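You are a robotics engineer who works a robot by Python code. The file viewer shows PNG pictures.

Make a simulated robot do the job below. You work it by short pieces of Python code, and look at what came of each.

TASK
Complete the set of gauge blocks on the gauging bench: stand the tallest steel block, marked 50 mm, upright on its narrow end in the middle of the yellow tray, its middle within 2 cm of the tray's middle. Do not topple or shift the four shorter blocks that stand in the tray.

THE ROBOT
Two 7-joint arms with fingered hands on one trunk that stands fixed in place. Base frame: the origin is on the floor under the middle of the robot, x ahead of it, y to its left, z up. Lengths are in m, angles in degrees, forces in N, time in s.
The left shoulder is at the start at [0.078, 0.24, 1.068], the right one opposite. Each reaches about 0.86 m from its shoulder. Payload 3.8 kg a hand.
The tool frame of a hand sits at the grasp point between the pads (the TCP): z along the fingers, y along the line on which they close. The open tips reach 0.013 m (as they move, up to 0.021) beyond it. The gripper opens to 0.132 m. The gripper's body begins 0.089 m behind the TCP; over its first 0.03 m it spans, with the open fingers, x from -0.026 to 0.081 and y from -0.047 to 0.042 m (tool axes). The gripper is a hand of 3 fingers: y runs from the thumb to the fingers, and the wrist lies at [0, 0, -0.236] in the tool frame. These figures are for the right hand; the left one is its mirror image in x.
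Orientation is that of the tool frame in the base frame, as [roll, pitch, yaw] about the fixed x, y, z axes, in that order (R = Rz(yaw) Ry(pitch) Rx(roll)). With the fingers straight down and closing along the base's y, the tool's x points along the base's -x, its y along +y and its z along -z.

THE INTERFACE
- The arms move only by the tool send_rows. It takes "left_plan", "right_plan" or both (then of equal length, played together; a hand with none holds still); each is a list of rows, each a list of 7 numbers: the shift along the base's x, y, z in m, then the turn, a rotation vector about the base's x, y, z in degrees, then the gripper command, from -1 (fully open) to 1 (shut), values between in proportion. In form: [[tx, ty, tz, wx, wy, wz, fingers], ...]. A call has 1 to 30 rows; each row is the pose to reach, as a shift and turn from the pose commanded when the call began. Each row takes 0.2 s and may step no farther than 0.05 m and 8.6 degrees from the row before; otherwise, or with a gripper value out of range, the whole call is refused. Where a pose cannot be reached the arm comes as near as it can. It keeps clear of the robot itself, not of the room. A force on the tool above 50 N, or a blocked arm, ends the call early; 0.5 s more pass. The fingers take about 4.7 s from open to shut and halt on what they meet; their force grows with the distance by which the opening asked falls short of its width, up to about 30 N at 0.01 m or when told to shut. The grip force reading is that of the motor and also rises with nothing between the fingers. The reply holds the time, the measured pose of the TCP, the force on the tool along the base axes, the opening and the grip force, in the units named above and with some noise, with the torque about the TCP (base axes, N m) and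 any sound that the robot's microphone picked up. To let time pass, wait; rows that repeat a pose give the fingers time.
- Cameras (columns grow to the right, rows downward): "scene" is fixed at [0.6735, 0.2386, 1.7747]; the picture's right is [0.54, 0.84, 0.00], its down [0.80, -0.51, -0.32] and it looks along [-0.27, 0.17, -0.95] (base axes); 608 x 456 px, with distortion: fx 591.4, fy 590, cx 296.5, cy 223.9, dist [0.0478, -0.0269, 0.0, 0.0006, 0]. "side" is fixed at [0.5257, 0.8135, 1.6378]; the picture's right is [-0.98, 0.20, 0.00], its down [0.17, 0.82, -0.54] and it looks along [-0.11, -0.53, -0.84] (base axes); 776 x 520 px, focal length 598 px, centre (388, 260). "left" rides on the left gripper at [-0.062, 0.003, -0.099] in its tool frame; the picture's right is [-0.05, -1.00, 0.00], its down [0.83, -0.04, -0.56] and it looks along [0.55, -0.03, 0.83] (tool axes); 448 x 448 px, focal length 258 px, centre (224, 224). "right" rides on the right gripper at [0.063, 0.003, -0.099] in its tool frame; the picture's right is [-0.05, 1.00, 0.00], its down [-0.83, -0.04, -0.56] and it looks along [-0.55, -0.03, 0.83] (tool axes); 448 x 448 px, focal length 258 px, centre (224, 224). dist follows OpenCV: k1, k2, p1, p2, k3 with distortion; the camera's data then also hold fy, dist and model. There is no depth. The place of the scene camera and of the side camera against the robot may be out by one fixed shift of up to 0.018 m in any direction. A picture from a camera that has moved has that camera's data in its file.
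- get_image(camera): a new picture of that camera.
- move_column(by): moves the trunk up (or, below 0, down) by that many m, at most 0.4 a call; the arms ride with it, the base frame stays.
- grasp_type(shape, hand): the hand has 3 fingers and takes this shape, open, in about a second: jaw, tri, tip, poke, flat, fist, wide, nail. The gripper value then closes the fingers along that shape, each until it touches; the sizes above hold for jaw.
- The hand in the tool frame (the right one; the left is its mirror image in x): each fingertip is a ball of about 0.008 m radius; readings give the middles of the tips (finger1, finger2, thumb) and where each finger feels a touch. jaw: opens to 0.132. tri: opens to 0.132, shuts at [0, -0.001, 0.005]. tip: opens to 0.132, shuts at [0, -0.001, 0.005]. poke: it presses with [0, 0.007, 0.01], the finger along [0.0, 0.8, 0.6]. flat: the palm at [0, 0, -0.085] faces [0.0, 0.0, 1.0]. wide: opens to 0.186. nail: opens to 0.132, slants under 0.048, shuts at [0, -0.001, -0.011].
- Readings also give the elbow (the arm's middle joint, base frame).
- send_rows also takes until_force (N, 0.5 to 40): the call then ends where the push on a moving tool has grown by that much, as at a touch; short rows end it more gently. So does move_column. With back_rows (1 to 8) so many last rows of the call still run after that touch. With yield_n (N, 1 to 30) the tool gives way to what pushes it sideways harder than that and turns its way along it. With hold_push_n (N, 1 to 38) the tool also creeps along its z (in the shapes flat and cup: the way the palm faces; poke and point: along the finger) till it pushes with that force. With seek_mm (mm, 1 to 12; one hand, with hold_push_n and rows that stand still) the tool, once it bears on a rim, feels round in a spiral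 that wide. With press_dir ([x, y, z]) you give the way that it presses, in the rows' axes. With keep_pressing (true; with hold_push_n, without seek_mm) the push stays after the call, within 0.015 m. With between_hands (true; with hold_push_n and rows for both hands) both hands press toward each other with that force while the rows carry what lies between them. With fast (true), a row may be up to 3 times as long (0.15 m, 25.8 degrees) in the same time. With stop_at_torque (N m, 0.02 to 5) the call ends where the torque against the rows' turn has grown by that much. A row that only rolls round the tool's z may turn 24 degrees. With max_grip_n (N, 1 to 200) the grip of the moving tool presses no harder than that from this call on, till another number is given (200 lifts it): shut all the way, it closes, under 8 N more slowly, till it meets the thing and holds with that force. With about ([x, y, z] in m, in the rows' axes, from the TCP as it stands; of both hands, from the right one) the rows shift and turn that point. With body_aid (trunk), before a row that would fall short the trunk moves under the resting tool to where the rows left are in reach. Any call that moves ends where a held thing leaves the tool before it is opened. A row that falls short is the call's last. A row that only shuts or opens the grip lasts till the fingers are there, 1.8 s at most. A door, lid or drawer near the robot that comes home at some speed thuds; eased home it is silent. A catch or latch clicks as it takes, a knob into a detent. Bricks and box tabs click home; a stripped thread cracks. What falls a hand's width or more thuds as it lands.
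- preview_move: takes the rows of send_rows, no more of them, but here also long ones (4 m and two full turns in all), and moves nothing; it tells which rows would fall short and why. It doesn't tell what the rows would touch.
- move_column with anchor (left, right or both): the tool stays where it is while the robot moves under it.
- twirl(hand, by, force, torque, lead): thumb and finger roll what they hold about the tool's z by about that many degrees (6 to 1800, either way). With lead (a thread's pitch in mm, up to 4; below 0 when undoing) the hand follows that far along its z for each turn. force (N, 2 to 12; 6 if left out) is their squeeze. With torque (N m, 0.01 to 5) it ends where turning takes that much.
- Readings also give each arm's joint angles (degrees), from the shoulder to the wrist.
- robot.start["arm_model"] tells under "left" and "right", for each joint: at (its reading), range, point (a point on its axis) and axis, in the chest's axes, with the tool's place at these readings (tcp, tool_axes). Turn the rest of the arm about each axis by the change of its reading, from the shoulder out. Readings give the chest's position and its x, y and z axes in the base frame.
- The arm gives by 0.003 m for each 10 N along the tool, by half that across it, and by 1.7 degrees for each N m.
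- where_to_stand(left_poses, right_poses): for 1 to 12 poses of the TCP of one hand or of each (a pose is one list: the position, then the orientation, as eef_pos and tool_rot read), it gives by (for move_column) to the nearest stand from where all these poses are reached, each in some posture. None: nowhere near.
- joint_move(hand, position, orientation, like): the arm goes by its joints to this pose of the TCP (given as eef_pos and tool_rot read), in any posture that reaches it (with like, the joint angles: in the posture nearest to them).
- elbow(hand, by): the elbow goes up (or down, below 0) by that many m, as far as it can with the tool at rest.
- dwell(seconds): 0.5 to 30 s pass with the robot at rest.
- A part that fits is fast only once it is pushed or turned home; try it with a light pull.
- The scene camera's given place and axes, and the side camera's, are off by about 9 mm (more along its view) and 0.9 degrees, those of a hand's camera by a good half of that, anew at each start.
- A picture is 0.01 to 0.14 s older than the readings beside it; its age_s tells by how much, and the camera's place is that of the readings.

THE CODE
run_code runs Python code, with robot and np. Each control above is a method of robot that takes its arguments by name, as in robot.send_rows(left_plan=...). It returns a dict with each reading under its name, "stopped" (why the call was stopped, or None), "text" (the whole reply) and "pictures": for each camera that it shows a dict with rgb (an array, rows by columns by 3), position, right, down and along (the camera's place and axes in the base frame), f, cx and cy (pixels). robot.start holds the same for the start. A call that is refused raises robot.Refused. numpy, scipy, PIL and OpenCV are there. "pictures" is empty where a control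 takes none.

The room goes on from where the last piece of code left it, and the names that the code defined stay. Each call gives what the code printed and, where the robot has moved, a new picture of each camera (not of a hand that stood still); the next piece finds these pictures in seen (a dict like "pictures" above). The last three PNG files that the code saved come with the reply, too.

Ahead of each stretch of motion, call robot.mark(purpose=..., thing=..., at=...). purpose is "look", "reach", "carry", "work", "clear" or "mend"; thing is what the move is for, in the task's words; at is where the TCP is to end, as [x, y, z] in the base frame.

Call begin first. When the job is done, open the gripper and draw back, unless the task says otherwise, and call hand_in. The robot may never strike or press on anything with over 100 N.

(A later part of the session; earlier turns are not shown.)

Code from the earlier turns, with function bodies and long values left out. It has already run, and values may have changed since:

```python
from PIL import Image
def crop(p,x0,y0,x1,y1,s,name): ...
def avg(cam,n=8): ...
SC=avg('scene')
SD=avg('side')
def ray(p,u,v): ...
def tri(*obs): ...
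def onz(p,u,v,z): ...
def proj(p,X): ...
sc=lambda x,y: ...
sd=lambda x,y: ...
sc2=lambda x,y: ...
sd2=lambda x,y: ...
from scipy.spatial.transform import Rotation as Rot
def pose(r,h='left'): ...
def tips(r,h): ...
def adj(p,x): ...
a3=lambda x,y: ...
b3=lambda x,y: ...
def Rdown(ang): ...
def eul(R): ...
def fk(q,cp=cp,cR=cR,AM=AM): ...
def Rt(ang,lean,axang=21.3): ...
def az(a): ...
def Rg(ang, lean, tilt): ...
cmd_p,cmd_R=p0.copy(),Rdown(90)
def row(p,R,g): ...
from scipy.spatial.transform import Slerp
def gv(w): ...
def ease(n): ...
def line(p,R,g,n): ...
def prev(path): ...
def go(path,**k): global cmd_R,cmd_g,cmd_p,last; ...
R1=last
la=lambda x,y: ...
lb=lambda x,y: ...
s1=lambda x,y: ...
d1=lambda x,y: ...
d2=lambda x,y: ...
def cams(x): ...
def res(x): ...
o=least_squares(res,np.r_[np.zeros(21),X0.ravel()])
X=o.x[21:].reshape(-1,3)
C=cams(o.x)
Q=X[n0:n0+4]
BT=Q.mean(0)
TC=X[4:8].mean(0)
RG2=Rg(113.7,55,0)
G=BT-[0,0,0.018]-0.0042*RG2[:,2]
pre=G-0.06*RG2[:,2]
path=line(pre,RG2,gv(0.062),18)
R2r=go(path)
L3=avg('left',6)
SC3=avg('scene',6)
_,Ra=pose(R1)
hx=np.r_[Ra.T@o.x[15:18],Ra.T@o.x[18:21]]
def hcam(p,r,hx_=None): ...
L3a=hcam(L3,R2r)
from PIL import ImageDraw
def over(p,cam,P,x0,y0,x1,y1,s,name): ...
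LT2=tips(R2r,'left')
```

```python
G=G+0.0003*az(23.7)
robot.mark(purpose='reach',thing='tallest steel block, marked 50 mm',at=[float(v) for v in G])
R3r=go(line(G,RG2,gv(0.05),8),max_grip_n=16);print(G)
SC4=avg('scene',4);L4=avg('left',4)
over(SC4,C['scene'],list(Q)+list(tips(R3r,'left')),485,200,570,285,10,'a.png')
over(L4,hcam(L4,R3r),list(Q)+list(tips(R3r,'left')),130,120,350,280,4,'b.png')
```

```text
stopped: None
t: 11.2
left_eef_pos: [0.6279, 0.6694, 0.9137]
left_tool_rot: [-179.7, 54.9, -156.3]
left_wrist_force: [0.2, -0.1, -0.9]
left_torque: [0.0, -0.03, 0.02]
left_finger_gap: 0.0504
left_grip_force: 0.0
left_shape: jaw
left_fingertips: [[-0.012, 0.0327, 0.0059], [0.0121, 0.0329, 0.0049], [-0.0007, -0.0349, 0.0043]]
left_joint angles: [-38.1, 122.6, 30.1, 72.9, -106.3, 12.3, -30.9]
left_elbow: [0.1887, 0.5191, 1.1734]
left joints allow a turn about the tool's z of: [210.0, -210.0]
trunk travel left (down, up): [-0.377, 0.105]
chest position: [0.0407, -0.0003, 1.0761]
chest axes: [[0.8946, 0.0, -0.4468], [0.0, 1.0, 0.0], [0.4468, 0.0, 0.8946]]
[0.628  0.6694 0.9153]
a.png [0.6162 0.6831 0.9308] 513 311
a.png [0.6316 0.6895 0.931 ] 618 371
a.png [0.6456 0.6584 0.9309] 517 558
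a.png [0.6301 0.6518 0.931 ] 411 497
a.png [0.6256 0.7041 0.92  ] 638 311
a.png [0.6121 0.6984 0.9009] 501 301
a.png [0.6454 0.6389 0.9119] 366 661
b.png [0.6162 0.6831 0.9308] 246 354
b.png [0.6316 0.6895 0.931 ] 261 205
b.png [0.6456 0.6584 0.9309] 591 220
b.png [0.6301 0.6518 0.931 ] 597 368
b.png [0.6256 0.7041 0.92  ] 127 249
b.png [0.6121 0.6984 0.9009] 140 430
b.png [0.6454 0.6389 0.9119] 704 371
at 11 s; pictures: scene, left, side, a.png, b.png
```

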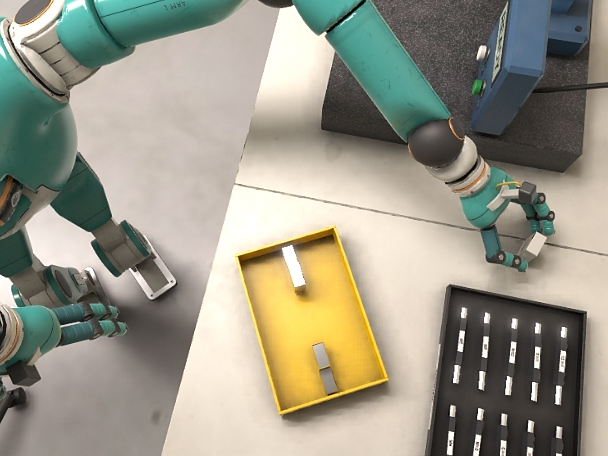

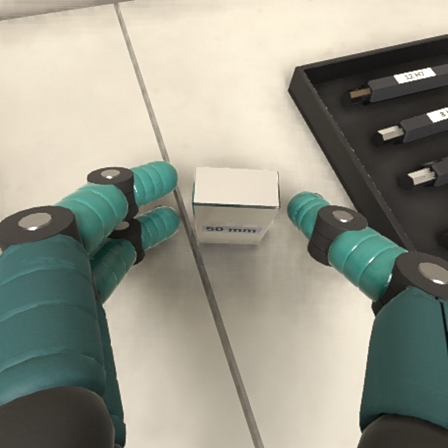

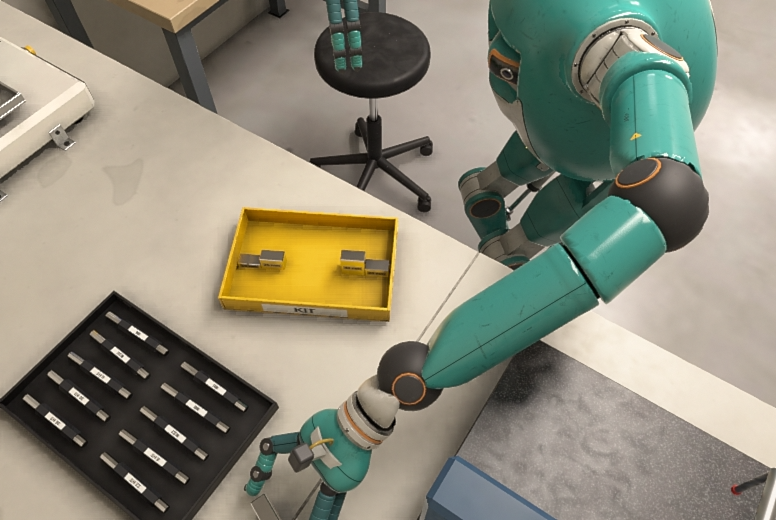

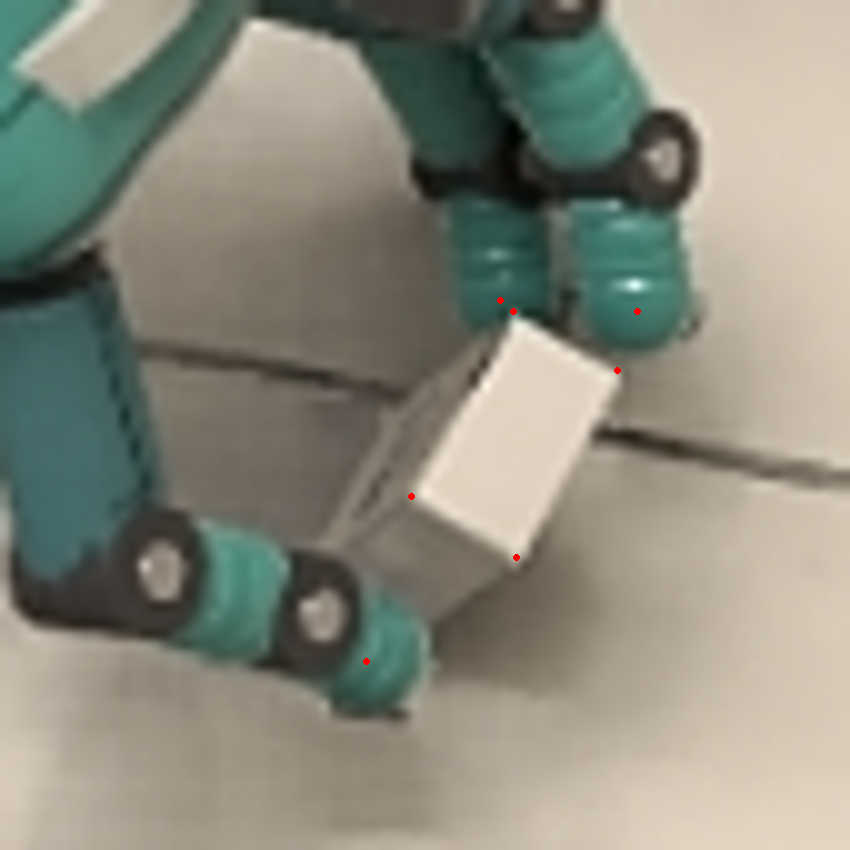

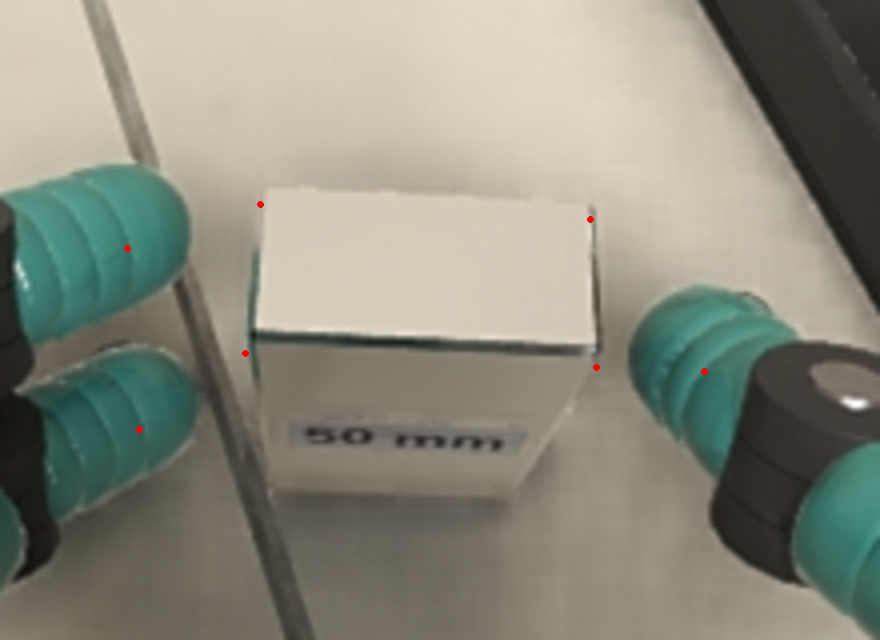

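```python
robot.mark(purpose='reach',thing='tallest steel block, marked 50 mm',at=[float(v) for v in G])
R4r=go([(G,RG2,1.0)],max_grip_n=16)
L5=avg('left',4);crop(L5,130,120,350,280,4,'b.png')
```

```text
stopped: None
t: 12.7
left_eef_pos: [0.6281, 0.6694, 0.9135]
left_tool_rot: [-179.7, 54.9, -156.3]
left_wrist_force: [0.4, -0.4, 0.6]
left_mean force: [-0.04, 0.01, 0.06]
left_torque: [0.01, 0.02, -0.01]
left_finger_gap: 0.0314
left_grip_force: 15.6
left_shape: jaw
left_fingertips: [[-0.0124, 0.0228, 0.0054], [0.0118, 0.0226, 0.0053], [0.0003, -0.024, 0.0039]]
left_touch: [[-0.0116, 0.0168, 0.0049], [0.0122, 0.0171, 0.0049], [0.0004, -0.0179, 0.0035]]
left_joint angles: [-38.2, 122.6, 30.1, 72.9, -106.3, 12.3, -30.9]
left_elbow: [0.1887, 0.5191, 1.1734]
left joints allow a turn about the tool's z of: [210.0, -210.0]
trunk travel left (down, up): [-0.377, 0.105]
chest position: [0.0408, -0.0002, 1.0761]
chest axes: [[0.8946, 0.0, -0.4469], [0.0, 1.0, -0.0001], [0.4469, 0.0001, 0.8946]]
at 13 s; pictures: scene, left, side, b.png
```

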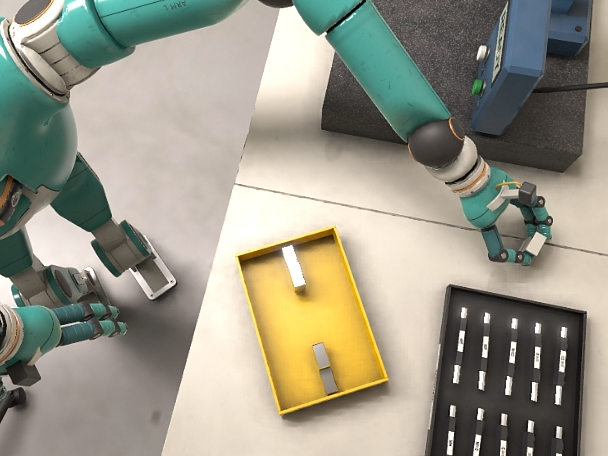

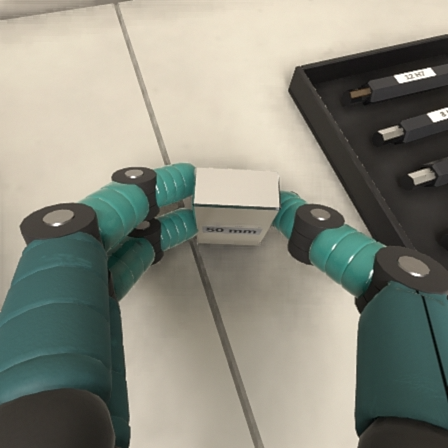

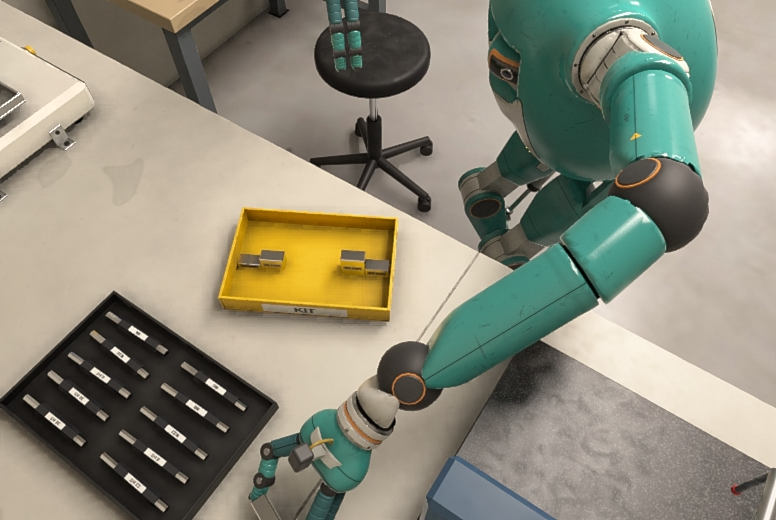

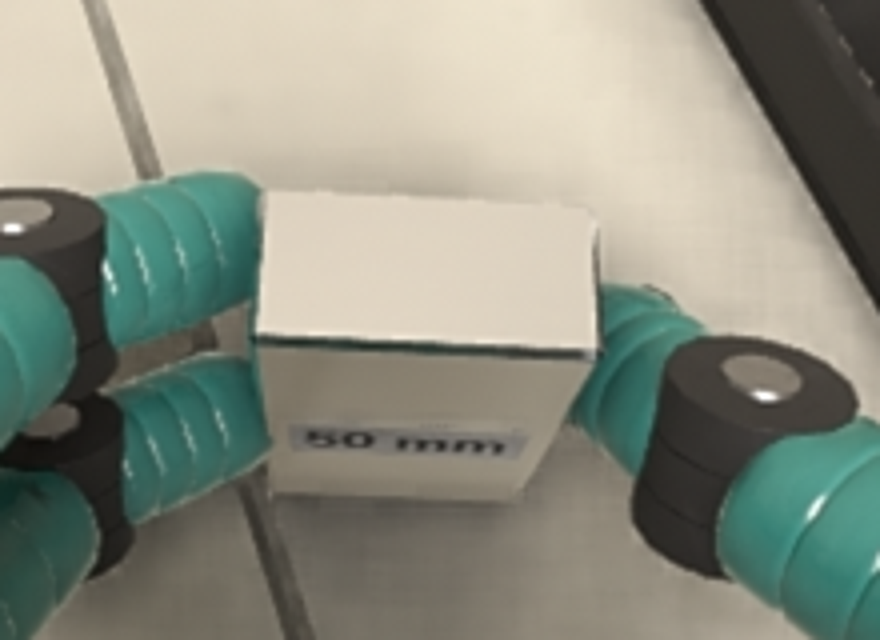

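```python
RP=Rg(73.6,55,0)
PL=np.array([TC[0],TC[1],0])-0.0035*az(-16.4);PL[2]=G[2]+0.003
HV=PL+[0,0,0.045]
def bez(c1,c2,p,R,g,n,r0=0.12,r1=0.92):
    sl=Slerp([0,1],Rot.from_matrix([cmd_R,R]));out=[]
    for s in ease(n):
        q=(1-s)**3*cmd_p+3*s*(1-s)**2*np.array(c1)+3*s*s*(1-s)*np.array(c2)+s**3*np.array(p)
        u=np.clip((s-r0)/(r1-r0),0,1);u=u*u*(3-2*u)
        out.append((q,sl(u).as_matrix(),g))
    return out
path=bez(G+[0,0,0.12],HV+[0,0,0.07],HV,RP,1.0,24)
for p,R,g in path[::2]:print(p)
t=prev(path);print(t)
if t.startswith('every row'):
    robot.mark(purpose='carry',thing='tallest steel block, to the middle of the yellow tray',at=[float(v) for v in HV])
    R5r=go(path);print(HV)
    L6=avg('left',4);crop(L6,130,120,350,280,4,'b.png')
```

```text
[0.628  0.6694 0.9169]
[0.6276 0.668  0.9285]
[0.6251 0.6594 0.9487]
[0.6183 0.636  0.9722]
[0.606  0.5934 0.9932]
[0.589  0.5346 1.0071]
[0.5701 0.4695 1.0116]
[0.553  0.4107 1.0071]
[0.5407 0.3681 0.9962]
[0.5339 0.3447 0.9828]
[0.5314 0.3361 0.971 ]
[0.531  0.3347 0.9642]
every row is in reach
left fingertips at the last pose, as now bent (base frame): [[0.548, 0.353, 0.97], [0.535, 0.357, 0.95], [0.527, 0.311, 0.961]]
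stopped: None
t: 17.9
left_eef_pos: [0.531, 0.3337, 0.9635]
left_tool_rot: [179.8, 54.9, 163.5]
left_wrist_force: [0.0, 0.6, -2.8]
left_torque: [0.01, 0.03, 0.03]
left_finger_gap: 0.031
left_grip_force: 16.7
left_shape: jaw
left_fingertips: [[-0.0124, 0.0228, 0.0054], [0.0118, 0.0226, 0.0053], [0.0003, -0.024, 0.0039]]
left_touch: [[-0.0114, 0.0166, 0.0051], [0.0122, 0.017, 0.0049], [-0.0003, -0.0183, 0.0038]]
left_joint angles: [-14.3, 100.0, 41.1, 127.7, -115.8, 36.8, -47.4]
left_elbow: [0.1018, 0.5589, 1.1274]
left joints allow a turn about the tool's z of: [130.0, -270.0]
trunk travel left (down, up): [-0.377, 0.105]
chest position: [0.041, -0.0002, 1.0756]
chest axes: [[0.8942, 0.0, -0.4477], [0.0, 1.0, -0.0001], [0.4477, 0.0001, 0.8942]]
[0.531  0.3347 0.9633]
at 18 s; pictures: scene, left, side, b.png
```

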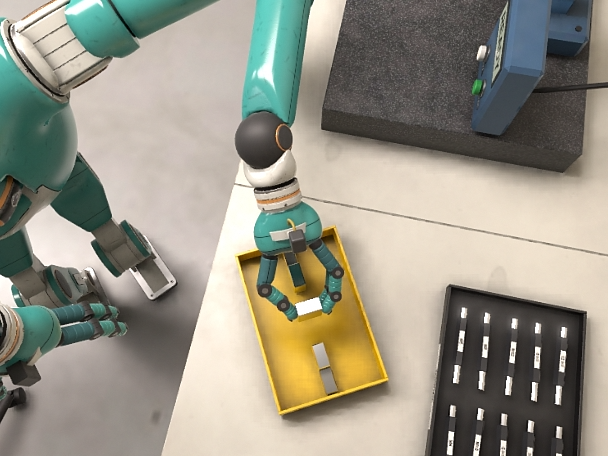

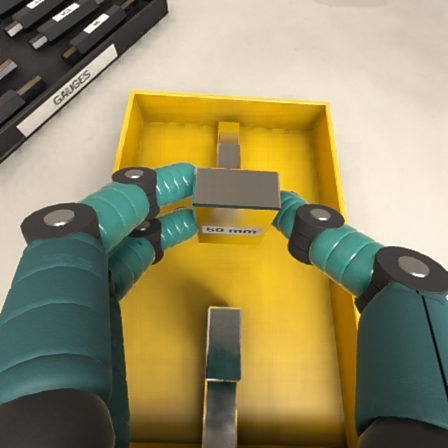

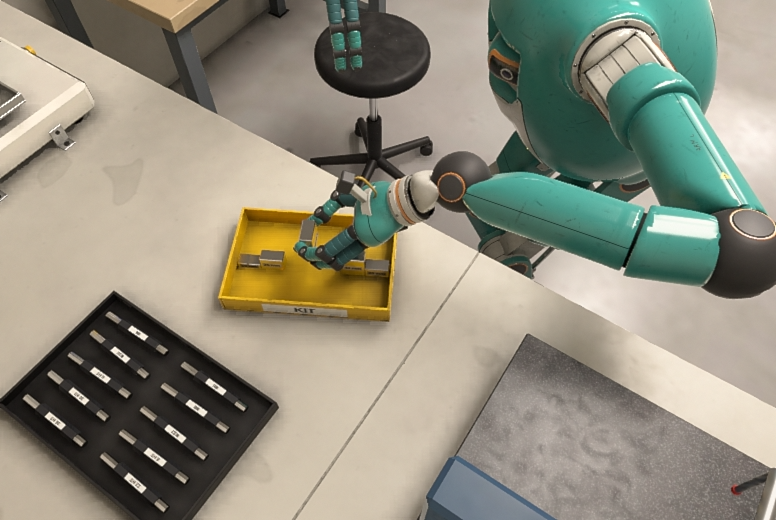

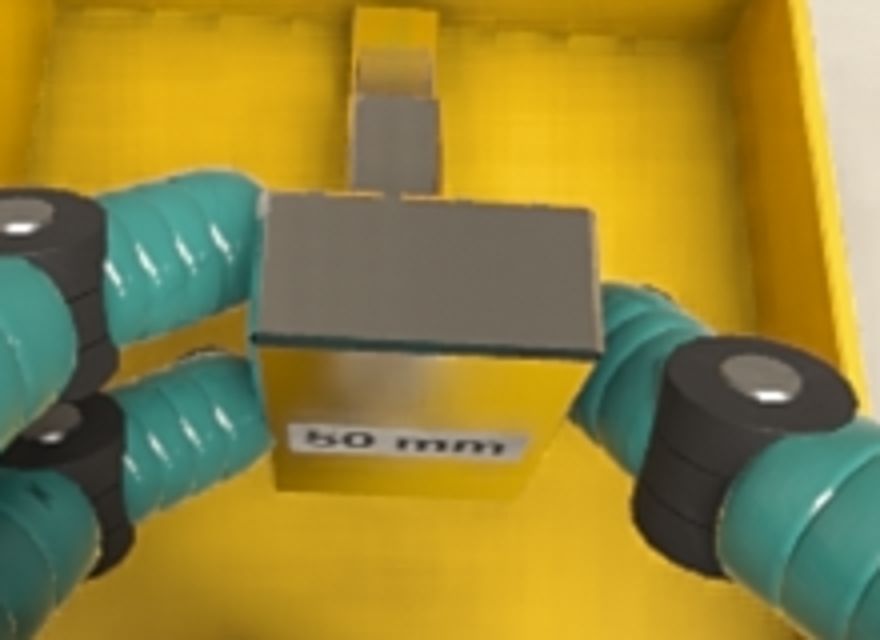

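```python
L6a=hcam(L6,R5r)
e1=onz(L6a,131,90,0.9146)-X[6];e2=onz(L6a,329.5,101.5,0.9146)-X[7];e3=onz(L6a,224.5,307,0.9236)-(X[8]+X[9])/2
print(e1,e2,e3)
if max(np.linalg.norm(e) for e in (e1,e2,e3))<0.007:
    zs=[0.958,0.953,0.948,0.943,0.938,0.933,0.928,0.9245,0.922,0.9205,0.9193,0.9182,0.9172,0.9162,0.9152,0.9142,0.9132,0.9122]
    robot.mark(purpose='carry',thing='tallest steel block, set down in the middle of the yellow tray',at=[float(PL[0]),float(PL[1]),0.916])
    R6r=go([(np.array([PL[0],PL[1],z]),RP,1.0) for z in zs],until_force=2.5)
```

```text
[0.0016 0.     0.    ] [ 0.0013 -0.0024  0.0002] [ 0.0008 -0.0006 -0.    ]
stopped: stopped in row 15 (left hand): the force on the tool changed by as much as was asked; the commanded pose now lies on the row's line, as far along as the tool got
t: 21.4
left_eef_pos: [0.5311, 0.3355, 0.9189]
left_tool_rot: [179.8, 54.9, 163.5]
left_wrist_force: [-0.7, -0.3, 0.9]
left_torque: [0.01, -0.01, 0.02]
left_finger_gap: 0.031
left_grip_force: 15.8
left_shape: jaw
left_fingertips: [[-0.0124, 0.0228, 0.0054], [0.0118, 0.0226, 0.0053], [0.0003, -0.024, 0.0039]]
left_touch: [[-0.0123, 0.0174, 0.0055], [0.0114, 0.0169, 0.005], [-0.0004, -0.0183, 0.0033]]
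left_joint angles: [-15.5, 102.8, 31.7, 127.8, -131.0, 29.5, -34.9]
left_elbow: [0.1074, 0.5559, 1.1329]
left joints allow a turn about the tool's z of: [140.0, -290.0]
trunk travel left (down, up): [-0.377, 0.104]
chest position: [0.0407, -0.0003, 1.0762]
chest axes: [[0.8947, 0.0, -0.4467], [0.0, 1.0, 0.0], [0.4467, 0.0, 0.8947]]
stopped in row 15 (left hand): the force on the tool changed by as much as was asked; the commanded pose now lies on the row's line, as far along as the tool got
at 21 s; pictures: scene, left, side
```

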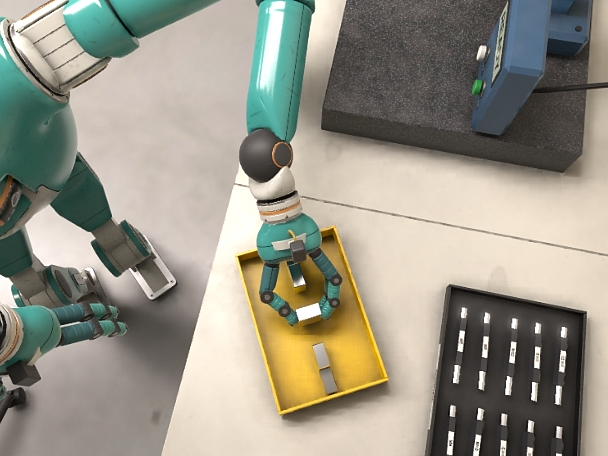

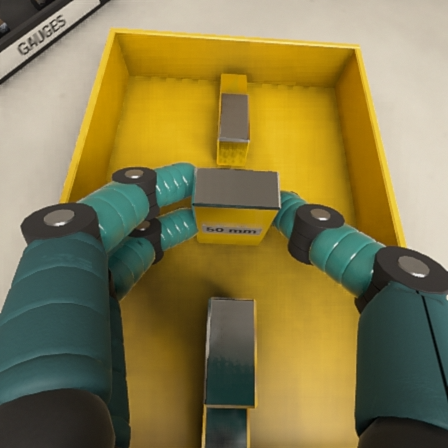

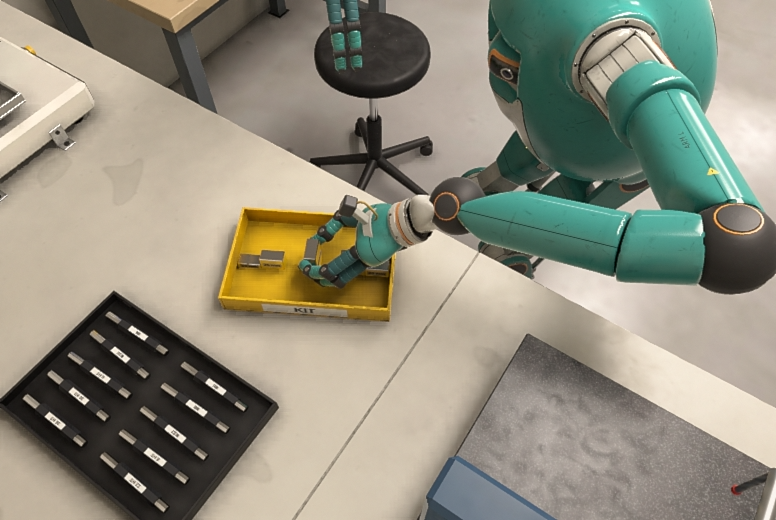

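```python
END=cmd_p+[0,0,0.16]-0.09*az(-16.4)
t=prev(bez(cmd_p+[0,0,0.06]-0.005*az(-16.4),END-[0,0,0.04]+0.04*az(-16.4),END,cmd_R,gv(0.058),12));print(t)
robot.mark(purpose='clear',thing='tallest steel block, standing in the yellow tray',at=[float(v) for v in END])
R7r=go([(cmd_p.copy(),cmd_R,gv(0.058))])
if R7r['left_finger_gap']>0.052 and not R7r.get('left_touch') and t.startswith('every row'):
    R8r=go(bez(cmd_p+[0,0,0.06]-0.005*az(-16.4),END-[0,0,0.04]+0.04*az(-16.4),END,cmd_R,gv(0.058),12))
```

```text
every row is in reach
left fingertips at the last pose, as now bent (base frame): [[0.462, 0.379, 1.085], [0.448, 0.383, 1.065], [0.441, 0.336, 1.076]]
stopped: None
t: 22.7
left_eef_pos: [0.531, 0.3355, 0.9189]
left_tool_rot: [179.8, 54.9, 163.4]
left_wrist_force: [0.1, 0.5, 0.1]
left_mean force: [-0.02, 0.13, 0.04]
left_torque: [0.02, 0.02, 0.02]
left_finger_gap: 0.0573
left_grip_force: 0.0
left_shape: jaw
left_fingertips: [[-0.0119, 0.0374, 0.005], [0.0109, 0.0358, 0.0053], [-0.0005, -0.0385, 0.0036]]
left_joint angles: [-15.5, 102.8, 31.7, 127.9, -131.0, 29.5, -35.0]
left_elbow: [0.1095, 0.5582, 1.1317]
left joints allow a turn about the tool's z of: [140.0, -290.0]
trunk travel left (down, up): [-0.377, 0.104]
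chest position: [0.0407, -0.0003, 1.0762]
chest axes: [[0.8947, 0.0, -0.4468], [0.0, 1.0, 0.0], [0.4468, 0.0, 0.8947]]
stopped: None
t: 25.6
left_eef_pos: [0.4455, 0.3586, 1.077]
left_tool_rot: [179.8, 55.0, 163.4]
left_wrist_force: [0.0, -0.5, 0.7]
left_torque: [0.02, 0.01, -0.01]
left_finger_gap: 0.0576
left_grip_force: 0.1
left_shape: jaw
left_fingertips: [[-0.0119, 0.0374, 0.005], [0.0115, 0.0368, 0.0048], [-0.0005, -0.0385, 0.0036]]
left_joint angles: [-12.2, 84.7, 71.9, 132.9, -89.5, 65.2, -65.5]
left_elbow: [0.043, 0.5661, 1.072]
left joints allow a turn about the tool's z of: [100.0, -230.0]
trunk travel left (down, up): [-0.377, 0.104]
chest position: [0.0407, -0.0003, 1.0761]
chest axes: [[0.8946, 0.0, -0.4468], [0.0, 1.0, 0.0], [0.4468, 0.0, 0.8946]]
at 26 s; pictures: scene, left, side
```

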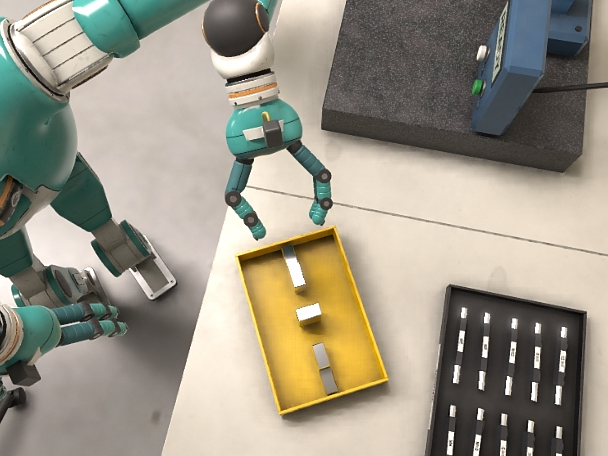

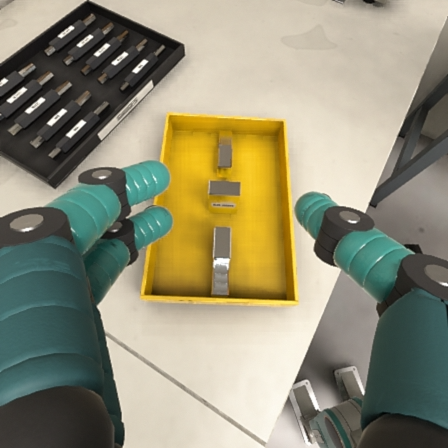

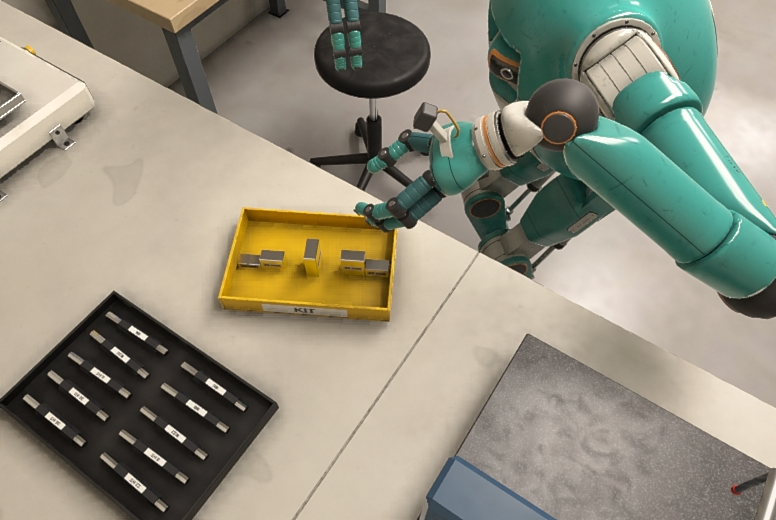

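```python
SCe=avg('scene',6);SDe=avg('side',6);Le=avg('left',4)
Xb,e=tri((C['scene'],308.3,311.5),(C['side'],311,249),(hcam(Le,R8r),224,188))
print('block top',Xb,e,'offset from tray middle',np.linalg.norm((Xb-TC)[:2]))
im=np.vstack([SD['rgb'][200:325,210:410],SDe['rgb'][200:325,210:410]]).astype(np.uint8)
Image.fromarray(im).resize((800,1000),Image.BICUBIC).save('a.png')
im=np.hstack([SC['rgb'][220:420,230:395],SCe['rgb'][220:420,230:395]]).astype(np.uint8)
Image.fromarray(im).resize((1320,800),Image.BICUBIC).save('b.png')
```

```text
block top [0.5337 0.3335 0.9327] [np.float64(0.0004667112863080119), np.float64(0.0009422720429909193), np.float64(0.0013204329560816768)] offset from tray middle 0.0007643905658639982
at 26 s; pictures: a.png, b.png
```

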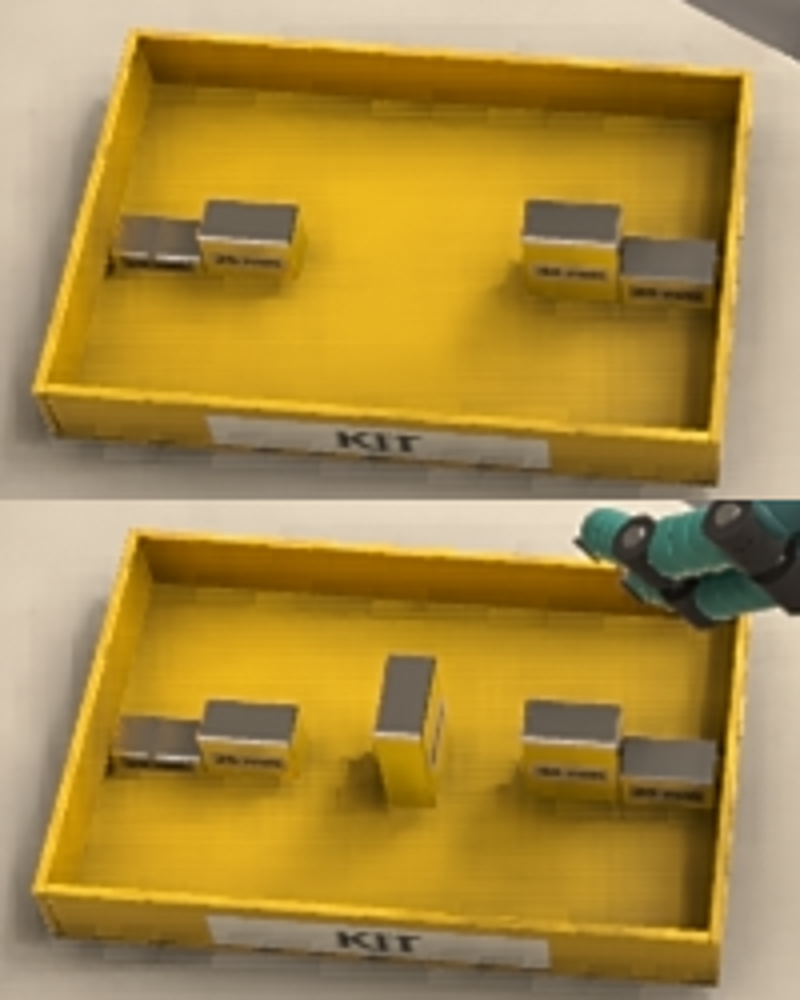

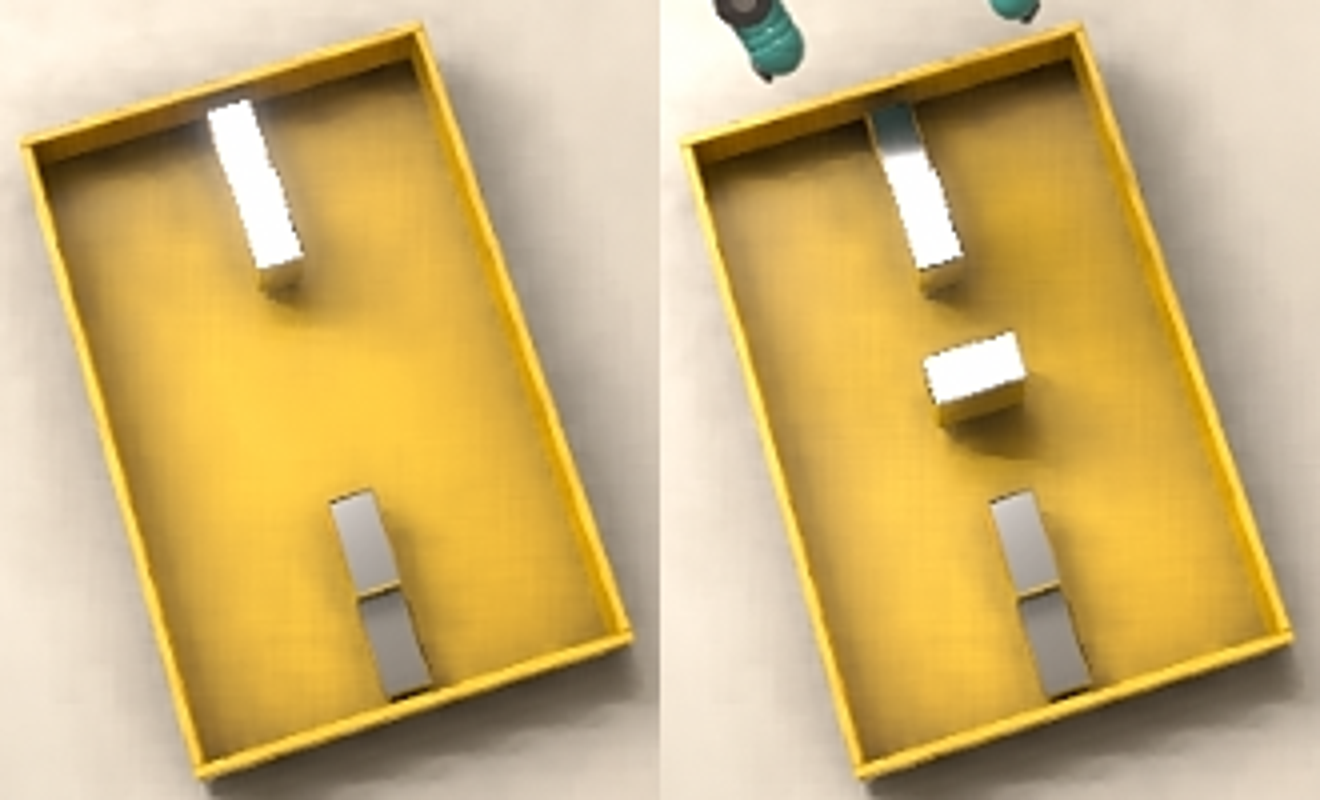

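Request:
hand_in()

```text
Handed in.
```

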